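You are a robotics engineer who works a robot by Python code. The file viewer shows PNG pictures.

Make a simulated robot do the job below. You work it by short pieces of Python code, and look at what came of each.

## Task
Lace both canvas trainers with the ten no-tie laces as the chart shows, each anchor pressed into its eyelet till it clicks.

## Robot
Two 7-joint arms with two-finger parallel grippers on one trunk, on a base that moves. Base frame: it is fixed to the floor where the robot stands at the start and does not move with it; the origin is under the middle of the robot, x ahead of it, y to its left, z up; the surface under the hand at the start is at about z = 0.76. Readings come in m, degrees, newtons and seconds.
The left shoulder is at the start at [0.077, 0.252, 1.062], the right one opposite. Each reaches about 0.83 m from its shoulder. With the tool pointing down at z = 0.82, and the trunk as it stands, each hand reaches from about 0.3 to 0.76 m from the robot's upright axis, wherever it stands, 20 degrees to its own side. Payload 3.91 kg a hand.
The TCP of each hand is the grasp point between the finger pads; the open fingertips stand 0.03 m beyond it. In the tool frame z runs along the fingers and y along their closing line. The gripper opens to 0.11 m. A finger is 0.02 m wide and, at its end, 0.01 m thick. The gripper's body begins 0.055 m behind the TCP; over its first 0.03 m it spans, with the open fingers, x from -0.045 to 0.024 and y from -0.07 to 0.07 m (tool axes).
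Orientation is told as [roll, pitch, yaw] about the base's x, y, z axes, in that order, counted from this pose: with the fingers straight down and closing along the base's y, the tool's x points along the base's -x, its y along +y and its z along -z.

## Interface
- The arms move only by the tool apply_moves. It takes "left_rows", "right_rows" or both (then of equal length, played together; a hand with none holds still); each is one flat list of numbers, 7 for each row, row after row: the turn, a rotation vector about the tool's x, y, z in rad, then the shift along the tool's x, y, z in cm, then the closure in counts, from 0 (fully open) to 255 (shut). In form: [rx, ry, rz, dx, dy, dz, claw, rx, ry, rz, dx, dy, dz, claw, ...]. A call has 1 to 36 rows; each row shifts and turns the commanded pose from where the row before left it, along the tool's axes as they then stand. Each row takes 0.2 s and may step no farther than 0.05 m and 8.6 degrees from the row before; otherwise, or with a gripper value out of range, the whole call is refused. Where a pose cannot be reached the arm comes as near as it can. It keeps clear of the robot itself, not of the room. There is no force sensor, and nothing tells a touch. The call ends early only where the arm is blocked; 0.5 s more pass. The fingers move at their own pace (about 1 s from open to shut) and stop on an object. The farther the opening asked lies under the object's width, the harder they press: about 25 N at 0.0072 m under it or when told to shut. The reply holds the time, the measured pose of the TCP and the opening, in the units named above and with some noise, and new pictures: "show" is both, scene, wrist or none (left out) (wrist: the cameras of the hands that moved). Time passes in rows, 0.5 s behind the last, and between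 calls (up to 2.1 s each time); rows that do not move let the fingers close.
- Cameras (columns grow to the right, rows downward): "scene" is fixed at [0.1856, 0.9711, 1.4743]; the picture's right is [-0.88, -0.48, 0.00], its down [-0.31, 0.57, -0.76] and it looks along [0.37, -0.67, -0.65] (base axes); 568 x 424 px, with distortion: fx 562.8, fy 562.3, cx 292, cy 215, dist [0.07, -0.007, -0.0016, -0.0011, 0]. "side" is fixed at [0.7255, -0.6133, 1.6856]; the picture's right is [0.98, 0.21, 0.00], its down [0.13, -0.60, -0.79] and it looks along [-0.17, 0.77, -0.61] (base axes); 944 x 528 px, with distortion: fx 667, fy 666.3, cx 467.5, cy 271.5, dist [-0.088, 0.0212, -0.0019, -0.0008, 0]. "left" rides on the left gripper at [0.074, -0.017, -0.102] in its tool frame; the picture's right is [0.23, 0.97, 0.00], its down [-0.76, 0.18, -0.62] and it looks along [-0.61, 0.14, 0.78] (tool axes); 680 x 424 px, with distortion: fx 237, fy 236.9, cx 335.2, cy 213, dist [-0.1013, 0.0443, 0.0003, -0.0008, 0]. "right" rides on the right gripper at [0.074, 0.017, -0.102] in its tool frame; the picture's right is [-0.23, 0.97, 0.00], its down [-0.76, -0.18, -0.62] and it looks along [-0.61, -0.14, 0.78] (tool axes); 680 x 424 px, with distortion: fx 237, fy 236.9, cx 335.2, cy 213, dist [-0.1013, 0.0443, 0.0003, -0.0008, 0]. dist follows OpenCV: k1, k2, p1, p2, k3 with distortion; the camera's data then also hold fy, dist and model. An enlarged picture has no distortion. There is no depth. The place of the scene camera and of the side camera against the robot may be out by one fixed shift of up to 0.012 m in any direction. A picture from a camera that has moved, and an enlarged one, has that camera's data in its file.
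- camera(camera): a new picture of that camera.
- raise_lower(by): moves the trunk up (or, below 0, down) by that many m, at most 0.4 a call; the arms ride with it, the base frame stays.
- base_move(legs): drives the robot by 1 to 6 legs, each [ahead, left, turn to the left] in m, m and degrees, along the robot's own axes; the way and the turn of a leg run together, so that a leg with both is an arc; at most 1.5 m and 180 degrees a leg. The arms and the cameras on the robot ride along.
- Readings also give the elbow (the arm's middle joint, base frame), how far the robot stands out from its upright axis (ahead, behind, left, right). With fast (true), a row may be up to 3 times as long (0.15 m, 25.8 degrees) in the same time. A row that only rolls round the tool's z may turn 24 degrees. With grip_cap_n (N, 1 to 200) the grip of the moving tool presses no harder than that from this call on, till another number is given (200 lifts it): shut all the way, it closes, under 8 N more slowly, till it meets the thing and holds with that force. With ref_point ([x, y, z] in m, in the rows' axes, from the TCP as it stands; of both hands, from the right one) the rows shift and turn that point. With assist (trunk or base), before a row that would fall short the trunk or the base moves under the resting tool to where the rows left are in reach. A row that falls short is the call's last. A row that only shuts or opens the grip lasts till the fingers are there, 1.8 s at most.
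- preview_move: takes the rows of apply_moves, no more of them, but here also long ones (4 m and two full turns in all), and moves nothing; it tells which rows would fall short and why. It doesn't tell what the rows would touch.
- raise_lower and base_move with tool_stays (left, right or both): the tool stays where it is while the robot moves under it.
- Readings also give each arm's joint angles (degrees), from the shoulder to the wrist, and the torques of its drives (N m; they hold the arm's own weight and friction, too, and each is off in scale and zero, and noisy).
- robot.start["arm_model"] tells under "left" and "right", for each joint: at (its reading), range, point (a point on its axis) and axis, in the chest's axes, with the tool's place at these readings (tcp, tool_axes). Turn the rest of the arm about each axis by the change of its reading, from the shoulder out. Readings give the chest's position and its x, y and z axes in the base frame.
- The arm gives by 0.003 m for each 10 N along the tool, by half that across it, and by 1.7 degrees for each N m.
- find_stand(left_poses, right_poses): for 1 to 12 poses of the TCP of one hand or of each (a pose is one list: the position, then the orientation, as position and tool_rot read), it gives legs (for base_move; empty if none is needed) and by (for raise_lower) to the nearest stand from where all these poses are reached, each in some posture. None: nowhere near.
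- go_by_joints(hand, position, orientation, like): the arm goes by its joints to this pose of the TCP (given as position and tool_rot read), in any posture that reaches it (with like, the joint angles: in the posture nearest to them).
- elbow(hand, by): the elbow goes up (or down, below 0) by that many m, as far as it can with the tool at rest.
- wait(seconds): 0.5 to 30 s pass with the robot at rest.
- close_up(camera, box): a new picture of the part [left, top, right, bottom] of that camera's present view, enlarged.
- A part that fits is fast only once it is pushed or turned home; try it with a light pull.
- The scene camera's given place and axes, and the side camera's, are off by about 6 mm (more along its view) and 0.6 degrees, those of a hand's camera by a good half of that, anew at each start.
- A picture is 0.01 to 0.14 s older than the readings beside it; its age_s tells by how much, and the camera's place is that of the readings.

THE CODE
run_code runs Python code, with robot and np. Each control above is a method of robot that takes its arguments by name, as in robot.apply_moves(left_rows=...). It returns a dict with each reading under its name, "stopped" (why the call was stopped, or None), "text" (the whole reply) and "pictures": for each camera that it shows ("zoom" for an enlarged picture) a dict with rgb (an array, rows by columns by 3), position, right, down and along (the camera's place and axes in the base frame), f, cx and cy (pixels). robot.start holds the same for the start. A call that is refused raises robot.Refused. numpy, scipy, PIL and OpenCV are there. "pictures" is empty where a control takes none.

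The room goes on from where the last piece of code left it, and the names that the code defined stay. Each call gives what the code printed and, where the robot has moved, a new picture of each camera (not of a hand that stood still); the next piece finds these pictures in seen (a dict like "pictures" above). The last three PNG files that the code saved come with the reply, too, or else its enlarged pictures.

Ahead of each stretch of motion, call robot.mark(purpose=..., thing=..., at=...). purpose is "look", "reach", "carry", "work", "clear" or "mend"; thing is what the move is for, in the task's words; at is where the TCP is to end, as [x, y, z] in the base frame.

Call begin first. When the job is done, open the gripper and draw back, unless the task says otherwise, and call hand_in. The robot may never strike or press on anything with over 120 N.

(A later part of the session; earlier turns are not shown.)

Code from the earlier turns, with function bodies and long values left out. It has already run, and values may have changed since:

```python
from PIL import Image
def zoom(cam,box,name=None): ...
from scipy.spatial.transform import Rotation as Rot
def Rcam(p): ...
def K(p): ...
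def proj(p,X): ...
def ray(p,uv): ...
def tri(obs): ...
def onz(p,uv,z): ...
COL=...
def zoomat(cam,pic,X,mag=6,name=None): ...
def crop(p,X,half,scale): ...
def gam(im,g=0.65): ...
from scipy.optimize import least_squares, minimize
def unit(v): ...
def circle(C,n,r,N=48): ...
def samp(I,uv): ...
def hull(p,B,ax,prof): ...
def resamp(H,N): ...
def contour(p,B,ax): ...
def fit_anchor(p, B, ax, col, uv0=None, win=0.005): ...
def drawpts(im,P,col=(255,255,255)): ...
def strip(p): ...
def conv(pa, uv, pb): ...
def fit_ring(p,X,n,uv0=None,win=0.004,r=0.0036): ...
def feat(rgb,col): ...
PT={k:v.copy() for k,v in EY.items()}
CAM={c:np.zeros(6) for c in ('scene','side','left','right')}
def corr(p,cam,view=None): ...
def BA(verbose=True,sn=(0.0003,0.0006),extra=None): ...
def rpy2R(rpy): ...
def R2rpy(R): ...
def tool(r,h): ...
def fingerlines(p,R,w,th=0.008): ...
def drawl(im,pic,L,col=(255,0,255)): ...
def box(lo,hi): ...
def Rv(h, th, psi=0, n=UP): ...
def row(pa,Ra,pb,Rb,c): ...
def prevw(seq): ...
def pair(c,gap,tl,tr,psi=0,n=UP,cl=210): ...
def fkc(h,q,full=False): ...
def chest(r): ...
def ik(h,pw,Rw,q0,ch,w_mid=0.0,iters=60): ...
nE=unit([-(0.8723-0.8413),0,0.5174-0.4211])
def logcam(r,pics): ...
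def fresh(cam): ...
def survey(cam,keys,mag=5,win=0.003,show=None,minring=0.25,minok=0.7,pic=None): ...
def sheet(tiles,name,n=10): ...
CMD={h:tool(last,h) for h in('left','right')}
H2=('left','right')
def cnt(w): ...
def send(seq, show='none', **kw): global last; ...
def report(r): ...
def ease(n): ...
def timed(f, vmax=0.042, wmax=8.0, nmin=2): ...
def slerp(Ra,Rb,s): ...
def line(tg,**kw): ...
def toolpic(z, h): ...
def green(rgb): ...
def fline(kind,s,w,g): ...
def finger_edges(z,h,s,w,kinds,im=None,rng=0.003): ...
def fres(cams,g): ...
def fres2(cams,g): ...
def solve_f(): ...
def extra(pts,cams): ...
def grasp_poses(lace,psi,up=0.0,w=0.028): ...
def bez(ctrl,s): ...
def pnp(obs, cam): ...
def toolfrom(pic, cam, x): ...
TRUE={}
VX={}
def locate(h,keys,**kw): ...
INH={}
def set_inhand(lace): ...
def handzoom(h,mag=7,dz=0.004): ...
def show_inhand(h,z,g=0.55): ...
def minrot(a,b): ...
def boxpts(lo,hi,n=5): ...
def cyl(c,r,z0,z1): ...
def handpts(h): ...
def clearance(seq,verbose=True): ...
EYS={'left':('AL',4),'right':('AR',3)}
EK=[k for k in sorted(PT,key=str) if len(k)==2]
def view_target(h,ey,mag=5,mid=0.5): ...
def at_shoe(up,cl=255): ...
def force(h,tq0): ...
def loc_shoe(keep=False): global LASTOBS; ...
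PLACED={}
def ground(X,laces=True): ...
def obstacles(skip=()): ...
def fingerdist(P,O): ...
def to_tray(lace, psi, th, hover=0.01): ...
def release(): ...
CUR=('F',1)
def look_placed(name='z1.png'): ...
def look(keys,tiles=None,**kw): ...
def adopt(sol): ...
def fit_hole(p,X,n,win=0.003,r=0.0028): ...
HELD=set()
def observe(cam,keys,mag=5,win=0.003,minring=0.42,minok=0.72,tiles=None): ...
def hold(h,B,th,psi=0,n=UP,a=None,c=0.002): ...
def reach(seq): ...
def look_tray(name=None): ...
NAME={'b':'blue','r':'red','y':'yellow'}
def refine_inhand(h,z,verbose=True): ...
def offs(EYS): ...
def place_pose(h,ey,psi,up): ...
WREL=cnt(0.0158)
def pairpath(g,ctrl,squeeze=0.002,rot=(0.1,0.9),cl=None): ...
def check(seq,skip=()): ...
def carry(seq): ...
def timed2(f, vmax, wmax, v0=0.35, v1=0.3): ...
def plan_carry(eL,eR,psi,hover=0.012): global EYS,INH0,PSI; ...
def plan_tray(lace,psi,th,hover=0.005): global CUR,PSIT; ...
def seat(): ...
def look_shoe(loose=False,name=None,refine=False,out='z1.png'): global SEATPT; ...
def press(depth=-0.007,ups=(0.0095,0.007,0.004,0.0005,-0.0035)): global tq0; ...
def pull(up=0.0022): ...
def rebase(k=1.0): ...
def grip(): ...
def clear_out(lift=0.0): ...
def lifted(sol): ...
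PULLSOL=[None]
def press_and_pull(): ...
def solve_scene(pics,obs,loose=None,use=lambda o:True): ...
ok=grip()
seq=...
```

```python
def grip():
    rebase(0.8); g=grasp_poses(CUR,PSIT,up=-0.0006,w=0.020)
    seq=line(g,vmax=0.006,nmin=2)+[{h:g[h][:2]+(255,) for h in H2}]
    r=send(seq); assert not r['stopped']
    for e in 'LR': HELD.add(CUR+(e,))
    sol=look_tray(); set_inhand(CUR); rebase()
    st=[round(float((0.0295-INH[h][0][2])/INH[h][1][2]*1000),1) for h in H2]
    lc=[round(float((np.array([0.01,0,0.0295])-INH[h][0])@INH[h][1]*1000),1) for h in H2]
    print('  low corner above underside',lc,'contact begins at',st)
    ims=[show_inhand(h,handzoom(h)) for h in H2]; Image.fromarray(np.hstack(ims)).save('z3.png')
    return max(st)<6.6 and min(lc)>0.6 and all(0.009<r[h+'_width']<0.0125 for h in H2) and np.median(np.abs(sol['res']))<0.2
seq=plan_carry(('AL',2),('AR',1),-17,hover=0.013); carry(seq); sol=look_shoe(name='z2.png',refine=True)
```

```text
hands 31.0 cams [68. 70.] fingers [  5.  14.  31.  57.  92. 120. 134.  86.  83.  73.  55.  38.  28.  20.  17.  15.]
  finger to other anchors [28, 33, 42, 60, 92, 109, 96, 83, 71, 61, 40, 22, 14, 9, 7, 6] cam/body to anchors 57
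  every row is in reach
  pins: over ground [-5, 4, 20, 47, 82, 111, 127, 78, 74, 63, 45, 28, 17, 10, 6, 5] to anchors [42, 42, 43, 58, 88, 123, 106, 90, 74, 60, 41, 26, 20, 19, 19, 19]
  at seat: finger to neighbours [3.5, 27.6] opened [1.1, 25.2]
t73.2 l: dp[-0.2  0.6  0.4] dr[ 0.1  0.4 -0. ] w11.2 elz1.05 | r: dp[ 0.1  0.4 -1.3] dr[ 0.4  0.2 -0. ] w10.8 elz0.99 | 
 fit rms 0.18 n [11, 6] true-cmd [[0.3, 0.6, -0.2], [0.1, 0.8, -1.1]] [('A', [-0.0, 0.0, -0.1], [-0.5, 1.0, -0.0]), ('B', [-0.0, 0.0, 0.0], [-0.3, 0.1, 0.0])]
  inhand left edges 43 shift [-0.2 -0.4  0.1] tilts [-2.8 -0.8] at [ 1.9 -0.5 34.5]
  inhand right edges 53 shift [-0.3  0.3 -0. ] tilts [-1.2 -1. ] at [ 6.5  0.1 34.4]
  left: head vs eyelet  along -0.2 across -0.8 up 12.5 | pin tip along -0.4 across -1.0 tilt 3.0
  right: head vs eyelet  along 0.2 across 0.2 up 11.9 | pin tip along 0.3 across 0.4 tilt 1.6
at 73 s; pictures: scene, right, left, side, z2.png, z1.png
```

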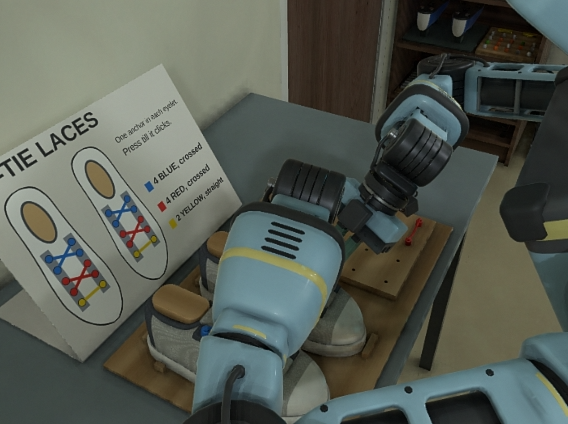

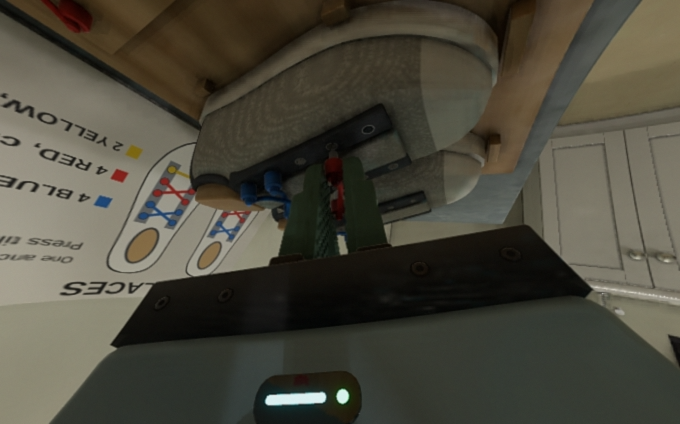

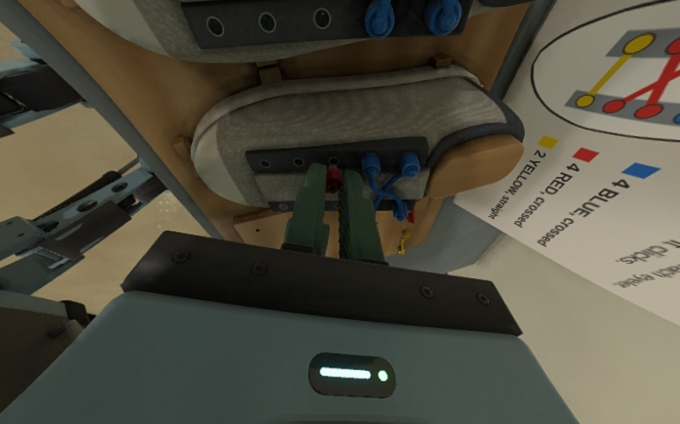

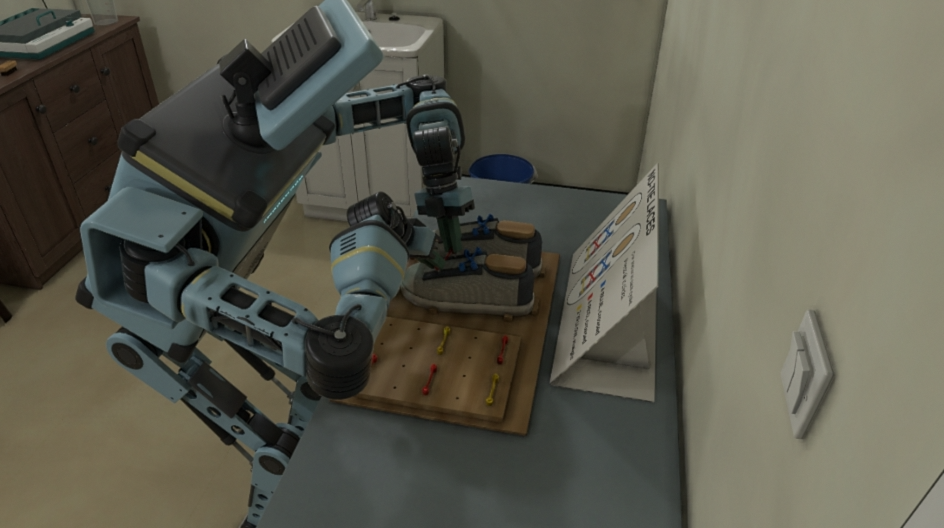

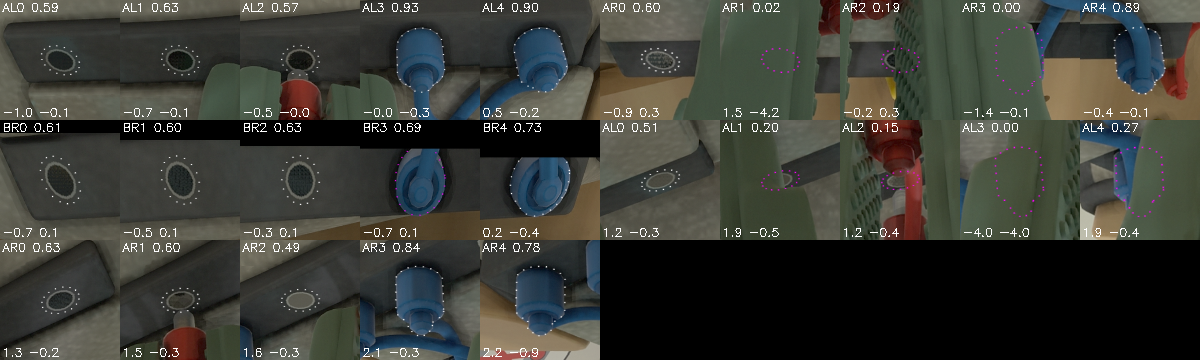

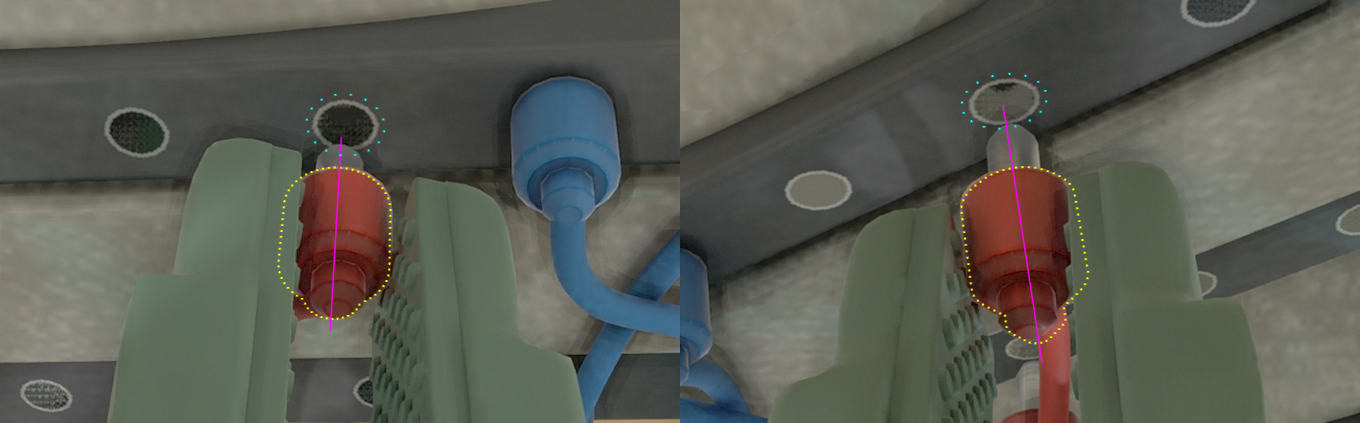

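```python
ok=press_and_pull()
if ok:
    sol=clear_out(lifted(PULLSOL[0]))
    seq=plan_tray(('F',2),-10,(14,30)); reach(seq); sol=look_tray()
```

```text
t74.6 l: dp[-4.   0.6  6.3] dr[-0.1 -0.1 -0. ] w11.1 elz1.05 | r: dp[-1.7 -0.1  4.9] dr[ 0.4 -0.4 -0.1] w10.8 elz0.98 | 
  force [array([  1.5,  -3.1, -12.4]), array([ -0.9,   2.2, -11.1])]
 fit rms 0.13 n [10, 3] true-cmd [[-2.7, 0.2, 5.8], [-2.5, 0.4, 5.4]] [('A', [0.1, 0.1, -0.0], [-0.3, 0.3, -0.1]), ('B', [-0.0, 0.0, -0.0], [-0.4, 0.2, 0.0])]
  inhand left edges 49 shift [-0.2 -0.4 -0. ] tilts [-0.9  0.5] at [ 2.1 -0.3 34.3]
  inhand right edges 49 shift [-0.3  0.2 -0.1] tilts [-0.1 -2.1] at [ 6.6 -0.1 34.2]
  left: head vs eyelet  along -0.2 across 0.1 up -0.7 | pin tip along -0.2 across -0.1 tilt 1.0
  right: head vs eyelet  along 0.0 across 0.0 up -0.9 | pin tip along 0.3 across 0.0 tilt 2.4
t75.5 l: dp[ 1.9 -1.2 -0.8] dr[ 0.1  0.2 -0.1] w11.1 elz1.05 | r: dp[ 0.9 -0.8 -0.4] dr[-0.3  0.1 -0.3] w10.8 elz0.99 | 
  force [array([ 2.4, -1.8,  1. ]), array([-1. ,  1.2,  5.4])]
 fit rms 0.14 n [10, 3] true-cmd [[1.4, 0.2, -0.6], [1.6, 0.3, -0.2]] [('A', [0.1, 0.5, 0.2], [1.0, 0.4, 1.6]), ('B', [-0.0, 0.0, -0.0], [0.3, 0.5, 0.0])]
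  left: head vs eyelet  along -0.4 across -0.1 up -0.8 | pin tip along -0.4 across -0.2 tilt 0.9
  right: head vs eyelet  along -0.1 across -0.1 up -0.7 | pin tip along 0.2 across -0.2 tilt 2.1
  seat pressed [-0.7 -0.9] pulled [-0.8 -0.7] shoe lifted 1.4
t77.2 l: dp[-0.6 -3.   1.7] dr[ 0.1  0.2 -0.1] w15.6 elz1.06 | r: dp[-0.5 -0.7  0.8] dr[ 0.2  0.2 -0.1] w15.7 elz1.00 | 
 fit rms 0.19 n [8, 5] true-cmd [[-0.6, -3.1, 0.4], [-1.3, -1.2, 1.9]] [('A', [0.0, 0.0, 0.1], [0.4, -0.9, -0.0]), ('B', [0.0, -0.0, -0.0], [0.4, -0.7, -0.0])]
  seat residuals [('l', 'AL2', [-0.1, 0.3]), ('l', 'AL3', [-0.6, -0.2]), ('l', 'AL4', [-0.3, 0.1]), ('l', 'AR4', [0.3, 0.3]), ('r', 'AL2', [0.3, 0.6]), ('r', 'AR1', [0.2, 0.6]), ('r', 'AR3', [-0.2, -0.0]), ('r', 'AR4', [-0.2, 0.4])]
hands 33.0 cams [106.  86.] fingers [ 34.  40.  41. 105. 102.  93.  78.  55.  34.  20.  12.   8.   6.]
  finger to other anchors [19, 25, 28, 52, 84, 80, 64, 40, 22, 13, 8, 6, 6] cam/body to anchors 69
  every row is in reach
t80.2 l: dp[ 0.5 -1.3 -0.5] dr[0.1 0.2 0.1] w23.7 elz1.01 | r: dp[ 0.5 -0.9 -0.2] dr[ 0.3 -0.1 -0.1] w24.8 elz0.98 | 
 fit rms 0.11 n [15, 13] true-cmd [[0.4, -1.2, -0.1], [-0.4, -1.1, -1.0]] []
at 80 s; pictures: scene, right, left, side, z2.png, z3.png, z1.png
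```

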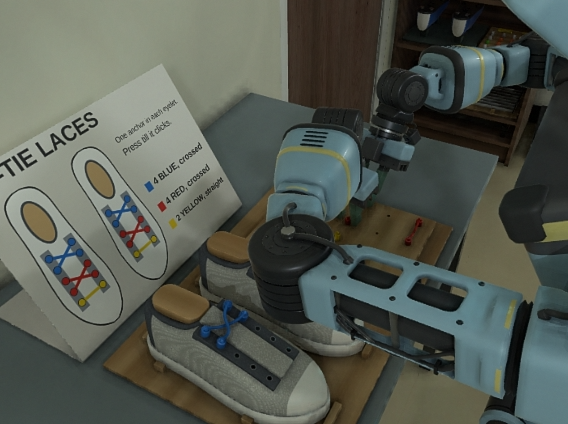

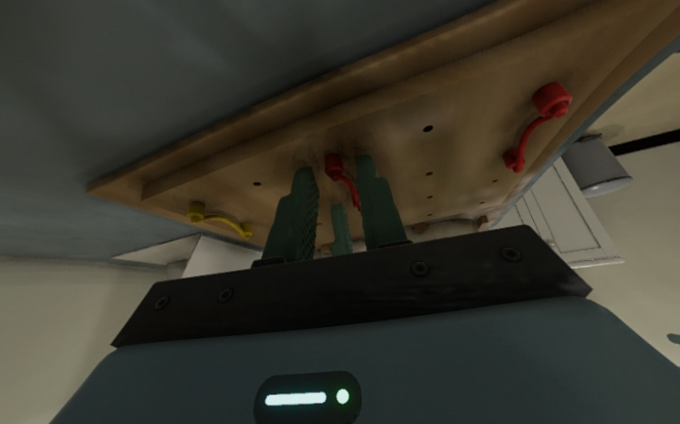

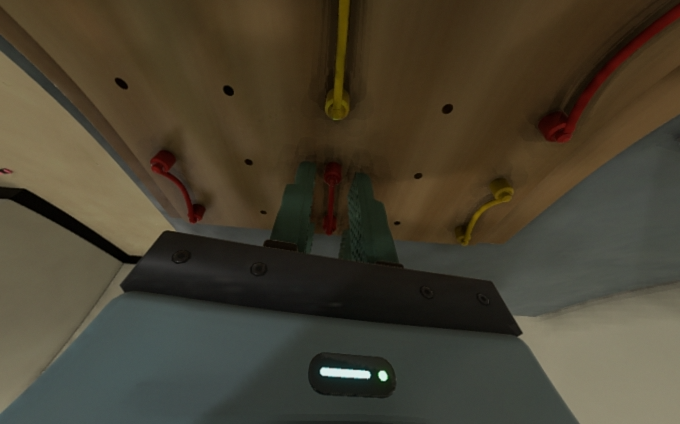

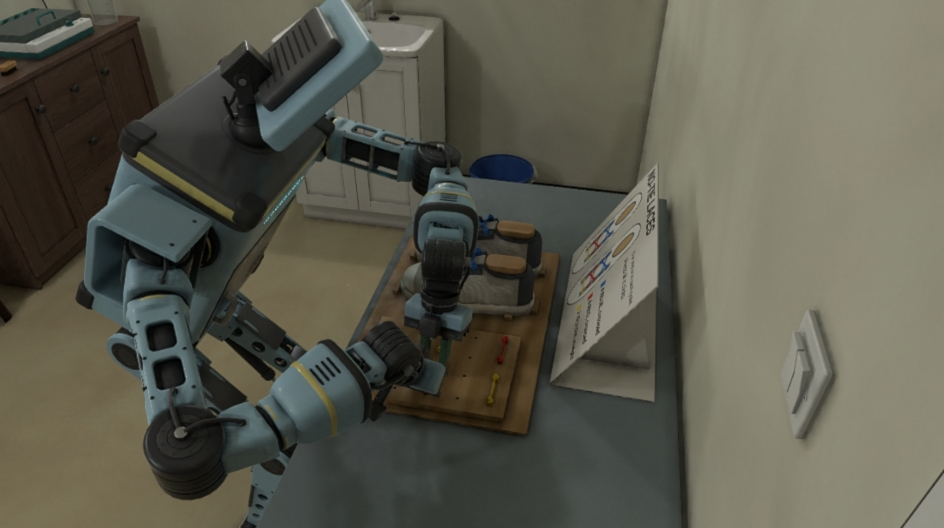

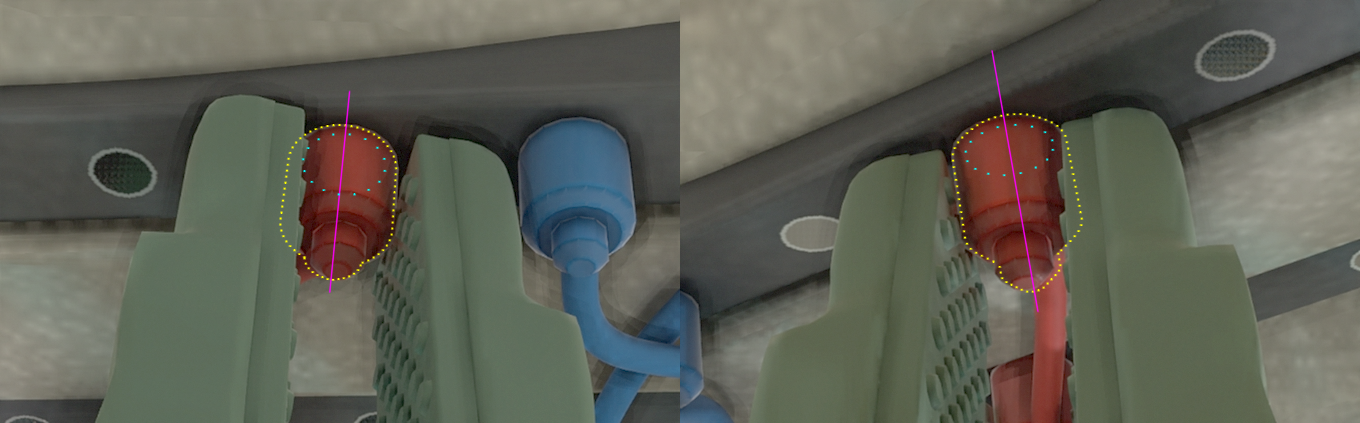

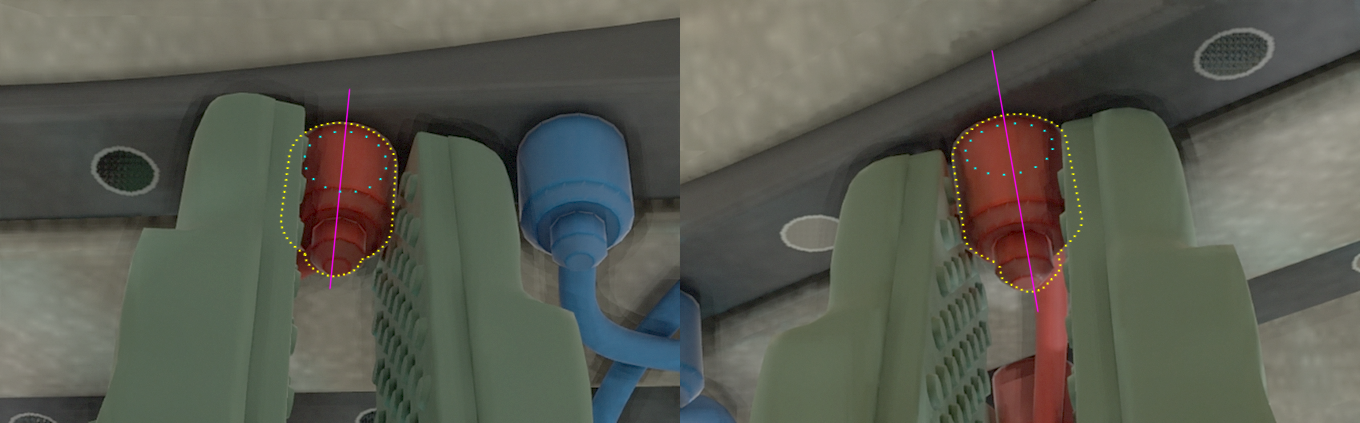

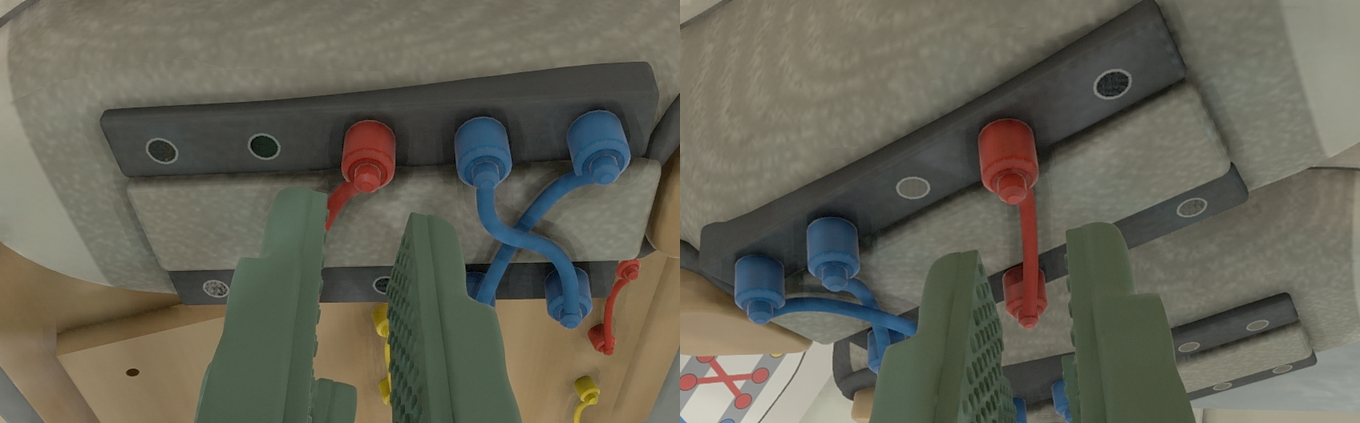

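```python
ok=grip()
if ok:
    seq=plan_carry(('AL',1),('AR',2),17,hover=0.013); carry(seq); sol=look_shoe(name='z2.png',refine=True)
```

```text
t81.3 l: dp[ 0.3  0.6 -0.3] dr[0.1 0.2 0.1] w10.7 elz1.00 | r: dp[-1.4  0.   0.2] dr[ 0.3 -0.1 -0.1] w11.0 elz0.98 | 
 fit rms 0.11 n [13, 13] true-cmd [[0.4, 0.9, 0.1], [-0.3, 0.5, -0.0]] []
left anchor in tool [ 1.4964 -0.0925 33.6068] [-0.2403 -0.0044 -0.9707]
right anchor in tool [ 6.995  -0.4174 33.3625] [-0.5032 -0.     -0.8642]
  low corner above underside [1.9, 1.8] contact begins at [4.2, 4.5]
hands 31.0 cams [105.  84.] fingers [  5.  14.  30.  57.  85. 104. 115. 121.  56.  56.  49.  37.  27.  20.  16.  15.]
  finger to other anchors [29, 32, 37, 49, 70, 93, 98, 71, 49, 39, 33, 22, 13, 8, 7, 6] cam/body to anchors 68
  every row is in reach
  pins: over ground [-5, 4, 21, 47, 76, 95, 107, 114, 121, 47, 39, 28, 17, 10, 6, 5] to anchors [42, 42, 42, 48, 61, 82, 94, 77, 48, 29, 34, 25, 20, 19, 19, 19]
  at seat: finger to neighbours [3.8, 3.8] opened [1.4, 1.3]
t84.8 l: dp[-0.3 -0.1 -0.8] dr[-0.1  0.2 -0. ] w10.7 elz1.04 | r: dp[ 1.5 -0.2  2.4] dr[-0.1  0.1 -0.1] w10.9 elz1.02 | 
 fit rms 0.27 n [10, 6] true-cmd [[-0.5, -0.0, -0.6], [2.0, -0.7, 2.0]] [('A', [0.0, 0.0, 0.0], [0.2, 0.2, 0.0]), ('B', [0.0, 0.0, 0.0], [0.2, 0.3, -0.0])]
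  inhand left edges 38 shift [-0.1 -0.4  0. ] tilts [-0.9  0.4] at [ 1.3 -0.4 33.7]
  inhand right edges 46 shift [-0.2  0.4 -0.2] tilts [ 1.3 -3.3] at [ 6.9  0.  33.1]
  left: head vs eyelet  along -1.3 across -0.6 up 12.6 | pin tip along -1.2 across -0.7 tilt 1.0
  right: head vs eyelet  along 2.3 across -1.0 up 14.6 | pin tip along 2.6 across -1.1 tilt 3.4
at 85 s; pictures: scene, right, left, side, z3.png, z2.png, z1.png
```

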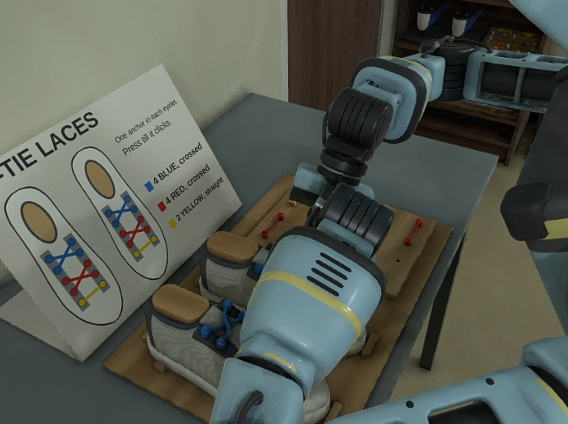

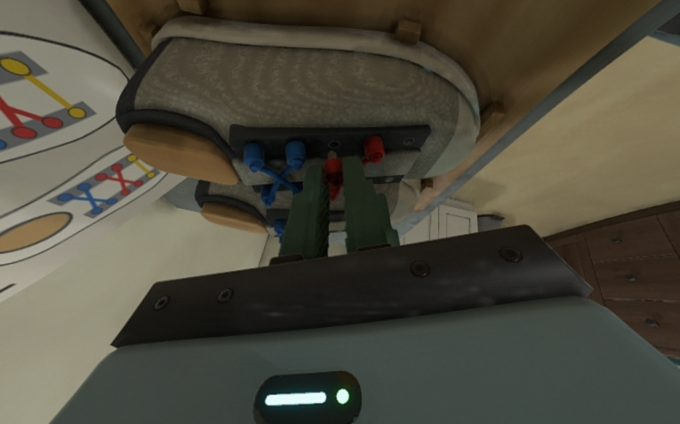

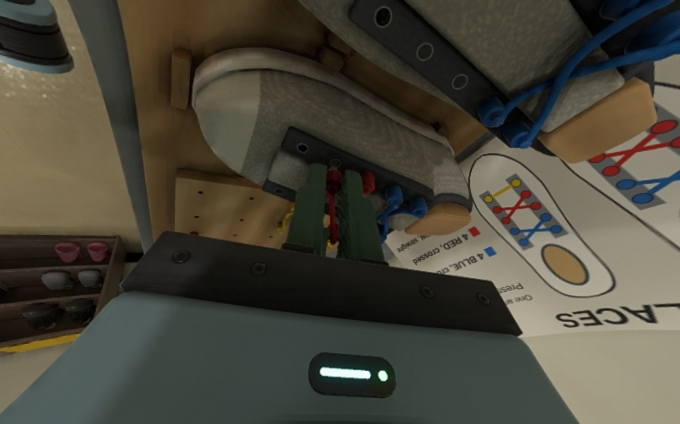

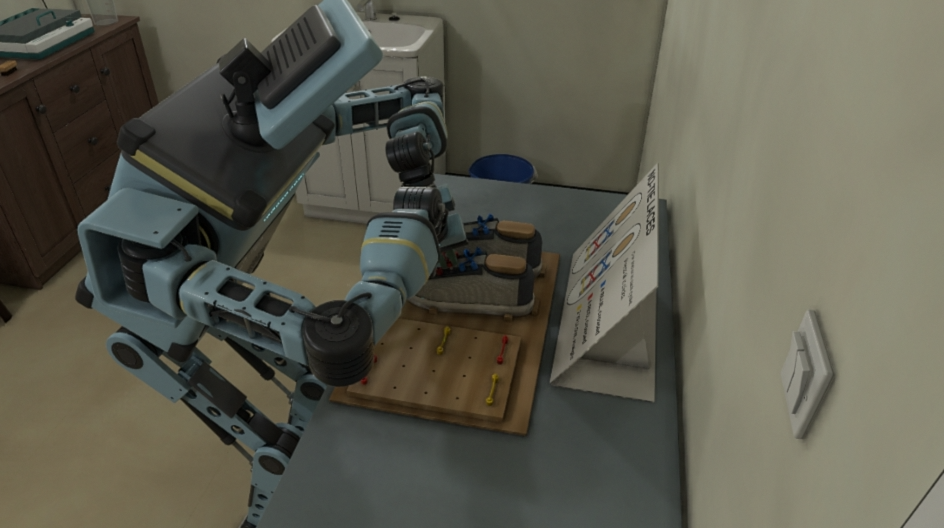

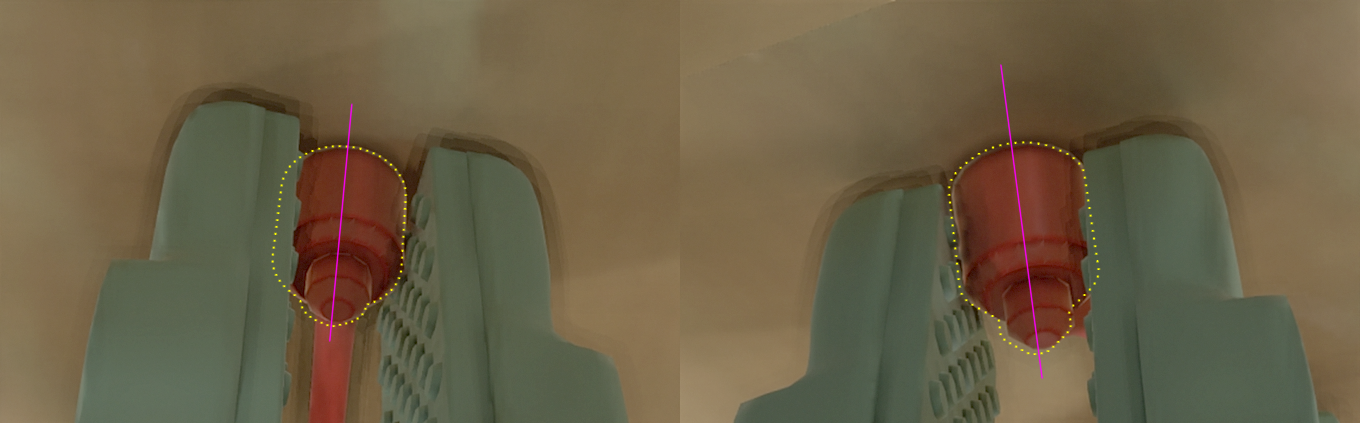

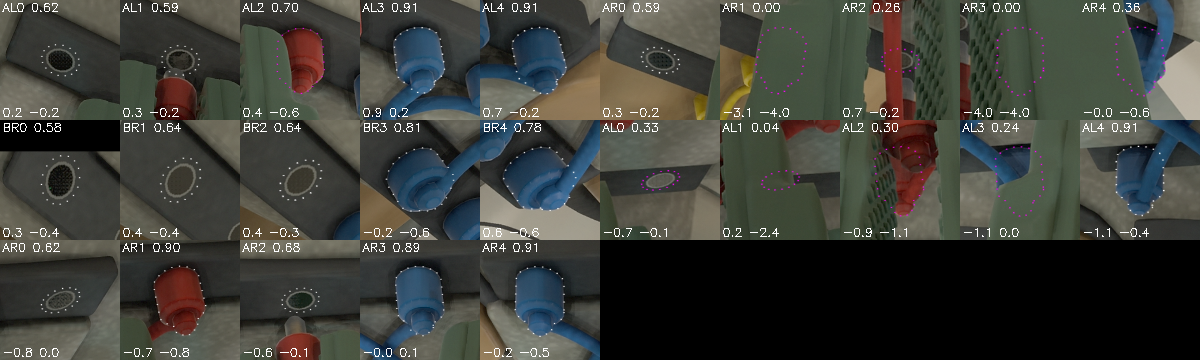

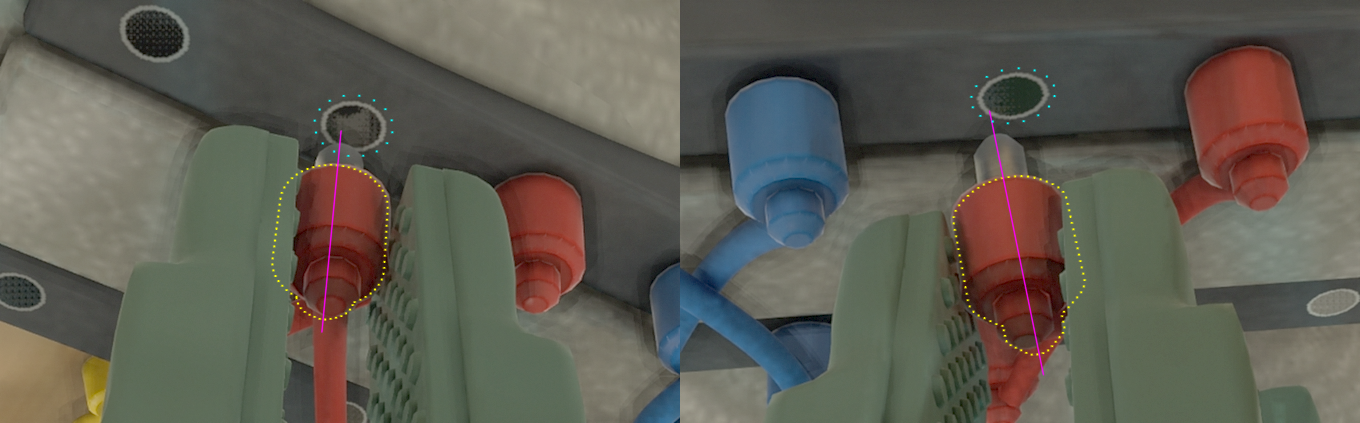

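```python
def tiperr():
    out=[]
    for h in H2:
        p,R=TRUE[h]; B,ax=INH[h]; t=p+R@(B-ax*0.005)-PT[EYS[h]]; out.append(float(np.linalg.norm(t-nE*(t@nE))*1000))
    return out
def realign():
    rebase(0.9); r=send(line(at_shoe(0.011),vmax=0.004,nmin=2)); assert not r['stopped']
    return look_shoe(refine=True)
sol=realign(); print(tiperr())
```

```text
t85.5 l: dp[-1.6 -0.4  0.7] dr[-0.1  0.2 -0. ] w10.7 elz1.04 | r: dp[-0.2  1.   1.2] dr[-0.1  0.1 -0.1] w10.9 elz1.02 | 
 fit rms 0.27 n [10, 6] true-cmd [[-0.8, -0.5, -0.1], [-0.0, 0.4, 0.1]] [('A', [0.0, -0.0, 0.1], [-0.4, 0.0, 0.0]), ('B', [0.0, 0.0, 0.1], [-0.5, 0.0, -0.0])]
  inhand left edges 40 shift [-0.1 -0.3 -0. ] tilts [-0.3 -1.1] at [ 1.4 -0.4 33.6]
  inhand right edges 41 shift [-0.2  0.3 -0.1] tilts [-0.1 -2.5] at [ 6.8  0.  33.3]
  left: head vs eyelet  along -0.7 across -0.4 up 11.0 | pin tip along -0.8 across -0.5 tilt 1.5
  right: head vs eyelet  along 0.1 across 0.6 up 10.9 | pin tip along 0.4 across 0.7 tilt 2.5
[0.9665906463165154, 0.740618946034279]
at 85 s; pictures: scene, right, side, z1.png
```

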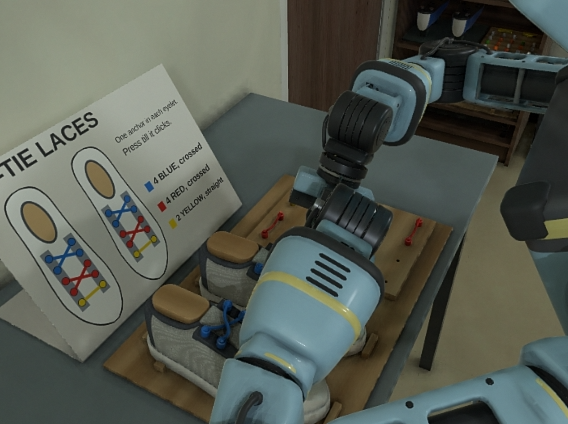

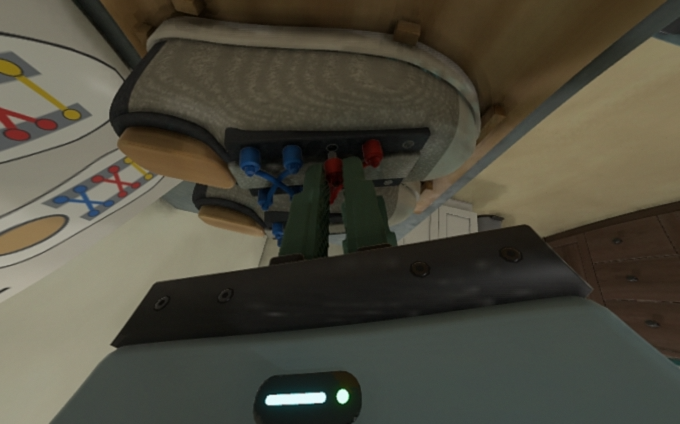

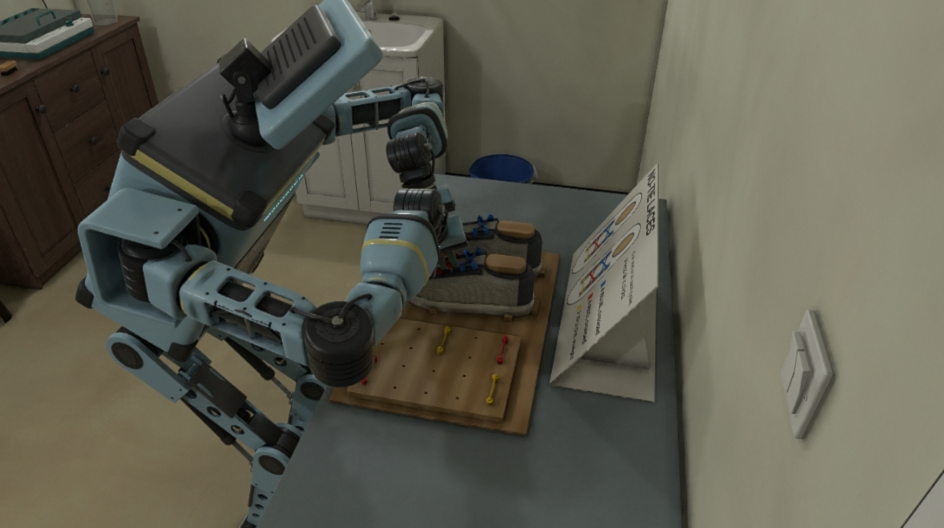

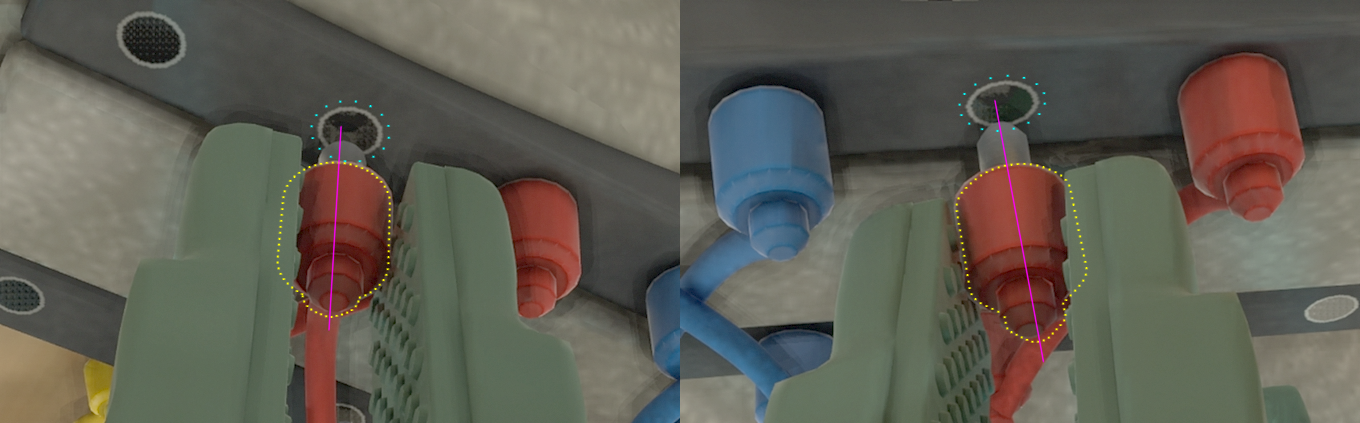

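```python
def press_and_pull(ups=(0.0102,0.0075,0.004,0.0005,-0.0035)):
    sol=press(ups=ups); s0=seat()
    if max(s0)<0.4:
        sol=pull(0.0013); s1=seat(); PULLSOL[0]=sol; print('  seat pressed',np.round(s0,1),'pulled',np.round(s1,1),'shoe lifted %.1f'%(lifted(sol)*1000))
        return max(np.array(s1)-s0)<0.7
    print('  NOT FLUSH',s0); return False
ok=press_and_pull(ups=(0.008,0.0045,0.0005,-0.0035))
if ok:
    sol=clear_out(lifted(PULLSOL[0]))
    seq=plan_tray(('F',0),10,(14,30)); reach(seq); sol=look_tray()
```

```text
t86.9 l: dp[-1.9 -1.8  5.2] dr[-0.2 -0.1  0.2] w10.7 elz1.03 | r: dp[-3.2  0.5  5.4] dr[ 0.5 -0.3  0.1] w10.9 elz1.01 | 
  force [array([ 0.4, -1.8, -9.3]), array([-1.8, -2.7, -9.5])]
 fit rms 0.27 n [9, 5] true-cmd [[-1.6, -0.4, 5.2], [-2.0, 0.3, 5.4]] [('A', [0.2, 0.2, 0.1], [0.3, 0.4, -0.0]), ('B', [0.0, 0.0, -0.0], [0.4, 0.1, -0.0])]
  inhand left edges 48 shift [-0.1 -0.4 -0. ] tilts [0.6 1. ] at [ 1.5 -0.2 33.5]
  inhand right edges 48 shift [-0.2  0.2  0. ] tilts [-1.5 -0.3] at [ 6.6  0.2 33.5]
  left: head vs eyelet  along -0.0 across -0.6 up -1.6 | pin tip along 0.0 across -0.6 tilt 1.1
  right: head vs eyelet  along -0.6 across 0.4 up -1.0 | pin tip along -0.6 across 0.6 tilt 2.1
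t87.6 l: dp[-0.5 -1.7 -1.1] dr[-0.2  0.5 -0. ] w10.7 elz1.03 | r: dp[-0.2 -0.1 -1.9] dr[ 0.3 -0.   0. ] w10.9 elz1.01 | 
  force [array([2.4, 2.4, 3.8]), array([-1.1, -4.7,  4.7])]
 fit rms 0.25 n [9, 5] true-cmd [[0.2, -1.1, -1.4], [-0.7, -0.8, -1.6]] [('A', [0.4, 0.2, -0.2], [-0.9, -0.9, 0.9]), ('B', [0.0, 0.0, -0.1], [-0.1, -0.2, -0.0])]
  left: head vs eyelet  along -0.1 across -0.6 up -1.5 | pin tip along -0.1 across -0.5 tilt 0.6
  right: head vs eyelet  along -0.4 across 0.2 up -1.0 | pin tip along -0.4 across 0.3 tilt 1.6
  seat pressed [-1.6 -1. ] pulled [-1.5 -1. ] shoe lifted 1.2
t89.3 l: dp[ 0.8 -1.3  1.7] dr[-0.1  0.1  0. ] w16.0 elz1.05 | r: dp[-0.3 -0.3 -0.7] dr[ 0.2 -0.1  0. ] w15.8 elz1.02 | 
 fit rms 0.34 n [9, 5] true-cmd [[0.6, -1.3, 0.5], [-1.2, -1.1, -1.2]] [('A', [0.0, 0.0, -0.5], [-0.4, 0.5, 0.0]), ('B', [0.0, 0.0, -0.0], [-0.4, -0.2, -0.0])]
  seat residuals [('l', 'AL1', [-0.1, 0.4]), ('l', 'AL2', [-0.5, -0.0]), ('l', 'AL3', [-0.4, -0.4]), ('l', 'AL4', [-0.1, 0.1]), ('l', 'AR2', [0.2, 0.7]), ('l', 'BR3', [0.6, 0.3]), ('l', 'BR4', [-0.0, 0.3]), ('r', 'AL4', [0.7, 0.2]), ('r', 'AR1', [-0.7, 0.7]), ('r', 'AR2', [-0.2, 0.6]), ('r', 'AR3', [0.7, -0.2]), ('r', 'AR4', [-0.3, 0.4])]
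hands 32.0 cams [106.  86.] fingers [ 34.  43.  49. 105. 102.  94.  78.  56.  34.  20.  12.   8.   6.]
  finger to other anchors [18, 31, 32, 57, 90, 78, 67, 41, 22, 13, 8, 6, 6] cam/body to anchors 77
  every row is in reach
t92.3 l: dp[-0.1 -0.3  2.9] dr[-0.1  0.1  0.2] w23.8 elz1.00 | r: dp[-2.1 -1.8 -1. ] dr[ 0.3 -0.   0.1] w23.8 elz0.99 | 
 fit rms 0.13 n [9, 10] true-cmd [[0.2, 0.3, 0.8], [-1.1, -1.1, -1.8]] []
at 92 s; pictures: scene, right, left, side, z2.png, z3.png, z1.png
```

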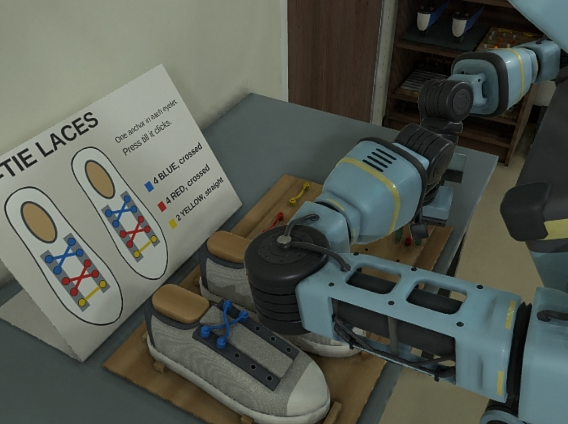

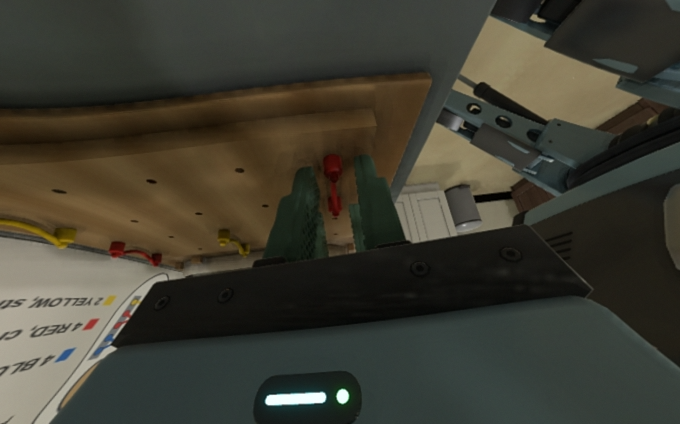

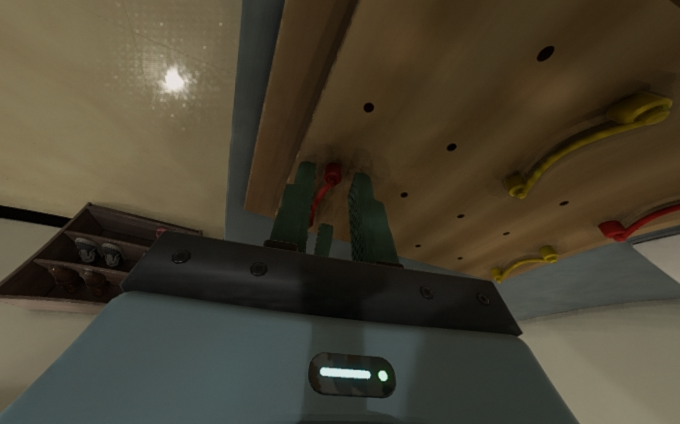

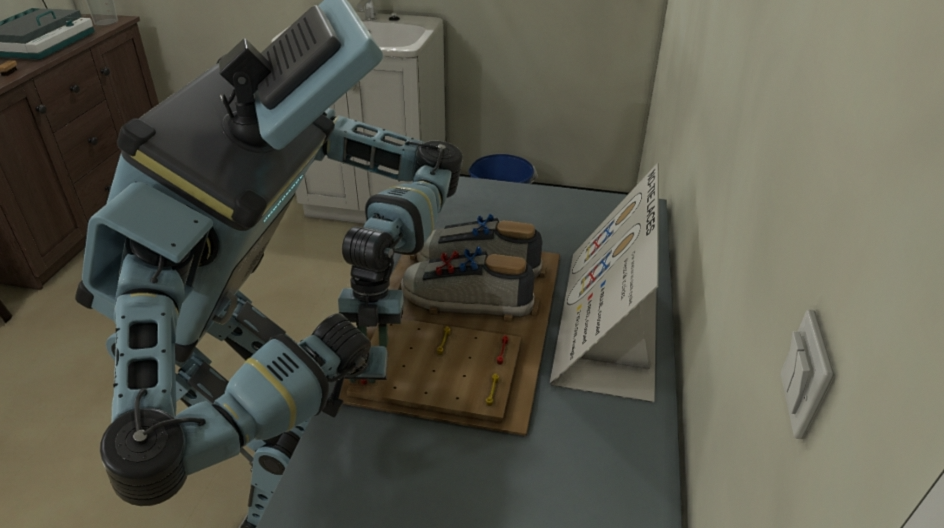

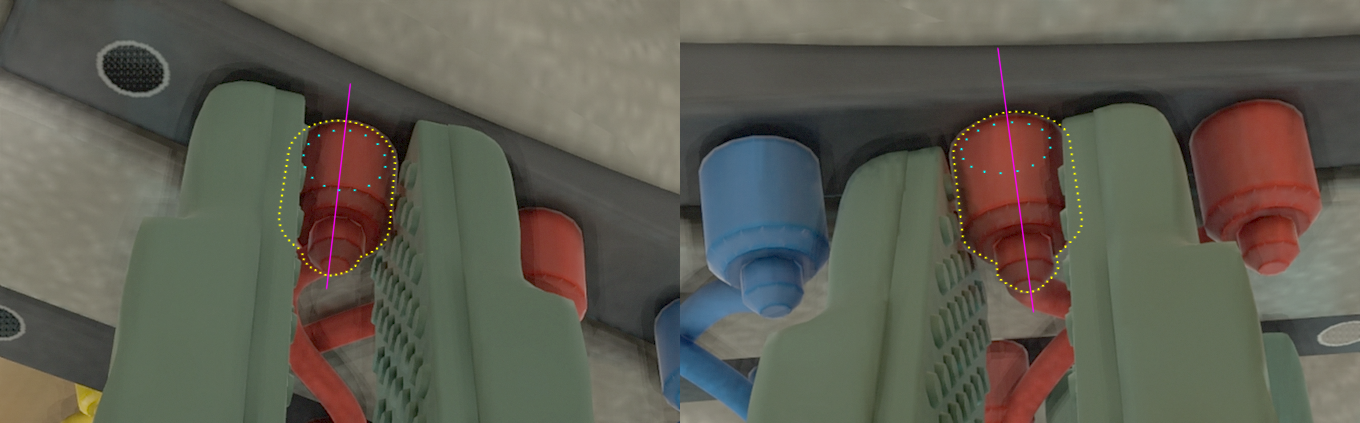

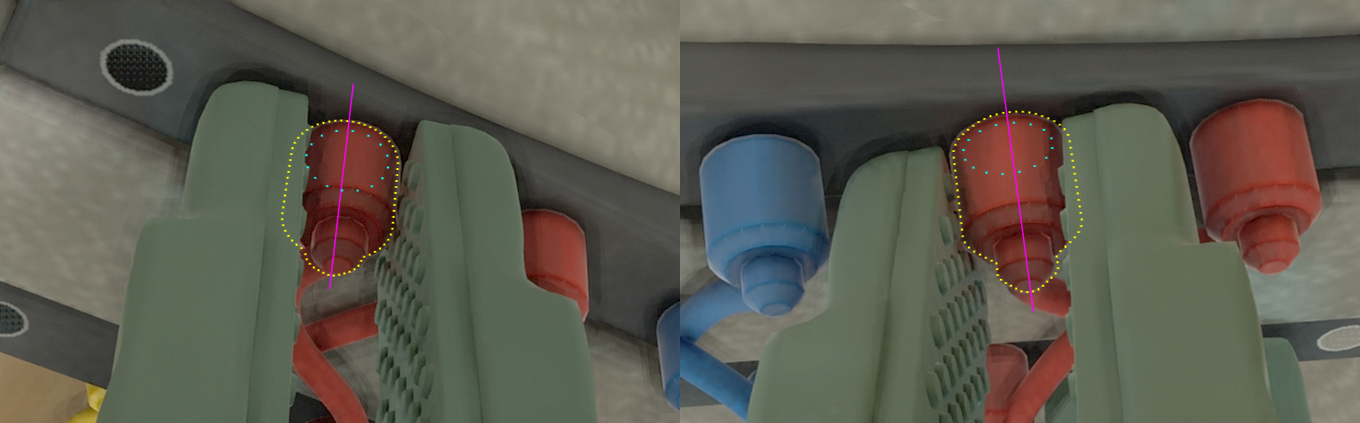

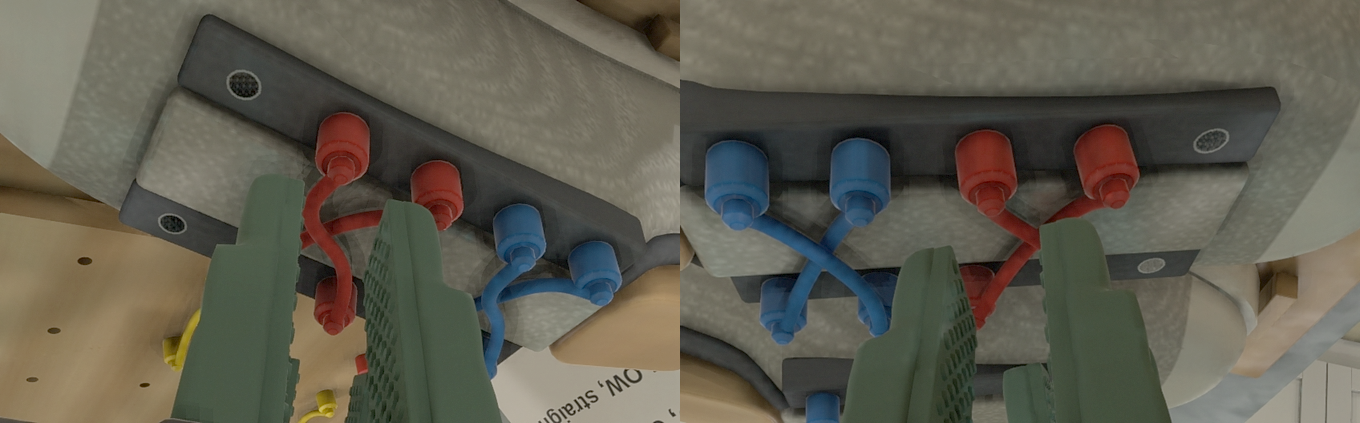

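```python
ok=grip()
if ok:
    seq=plan_carry(('BL',2),('BR',1),-17,hover=0.013); carry(seq); sol=look_shoe(name='z2.png',refine=True); print(tiperr())
```

```text
t93.5 l: dp[0.8 0.7 1. ] dr[-0.1  0.2  0.2] w11.0 elz1.00 | r: dp[-1.7 -1.3  0.7] dr[ 0.3 -0.1  0.1] w10.7 elz0.99 | 
 fit rms 0.13 n [8, 9] true-cmd [[0.1, 0.3, 0.4], [-0.5, 0.2, -0.4]] []
left anchor in tool [ 2.3203 -0.0004 33.7751] [-0.2417 -0.004  -0.9703]
right anchor in tool [ 6.7823 -0.2945 33.0655] [-0.5052 -0.0048 -0.863 ]
  low corner above underside [2.3, 1.5] contact begins at [4.4, 4.1]
hands 30.0 cams [105.  81.] fingers [  4.  13.  30.  56.  85. 106. 121. 130.  94.  86.  86.  83.  76.  66.  52.  38.  27.  20.  16.  14.]
  finger to other anchors [97, 99, 104, 110, 119, 130, 113, 89, 71, 66, 67, 63, 56, 49, 38, 22, 13, 8, 7, 6] cam/body to anchors 63
  every row is in reach
  pins: over ground [-5, 4, 21, 47, 76, 98, 113, 123, 129, 78, 77, 74, 67, 56, 43, 28, 17, 10, 6, 5] to anchors [120, 119, 119, 120, 124, 131, 123, 96, 72, 59, 60, 56, 48, 47, 40, 26, 20, 19, 19, 19]
  at seat: finger to neighbours [3.8, 28.0] opened [1.3, 25.5]
t97.9 l: dp[ 0.1 -1.  -0.3] dr[0.2 0.3 0.2] w11.0 elz1.04 | r: dp[-2.3  0.1  3. ] dr[ 0.2 -0.2 -0. ] w10.7 elz1.03 | 
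 fit rms 0.26 n [7, 8] true-cmd [[1.2, -0.3, -0.8], [-0.2, -0.1, 2.6]] [('A', [0.0, -0.0, -0.0], [0.8, -0.5, 0.0]), ('B', [0.0, 0.0, -0.0], [1.2, -0.1, 0.0])]
  inhand left edges 47 shift [-0.  -0.4  0.2] tilts [-2.9  0.9] at [ 2.  -0.3 34. ]
  inhand right edges 46 shift [0.  0.3 0.2] tilts [-1.2 -1. ] at [ 6.7  0.2 33.3]
  left: head vs eyelet  along -0.8 across -0.4 up 12.0 | pin tip along -0.8 across -0.7 tilt 2.7
  right: head vs eyelet  along -0.5 across 0.3 up 15.8 | pin tip along -0.3 across 0.4 tilt 1.8
[1.0070017761938632, 0.5310740742718505]
at 98 s; pictures: scene, right, left, side, z3.png, z2.png, z1.png
```

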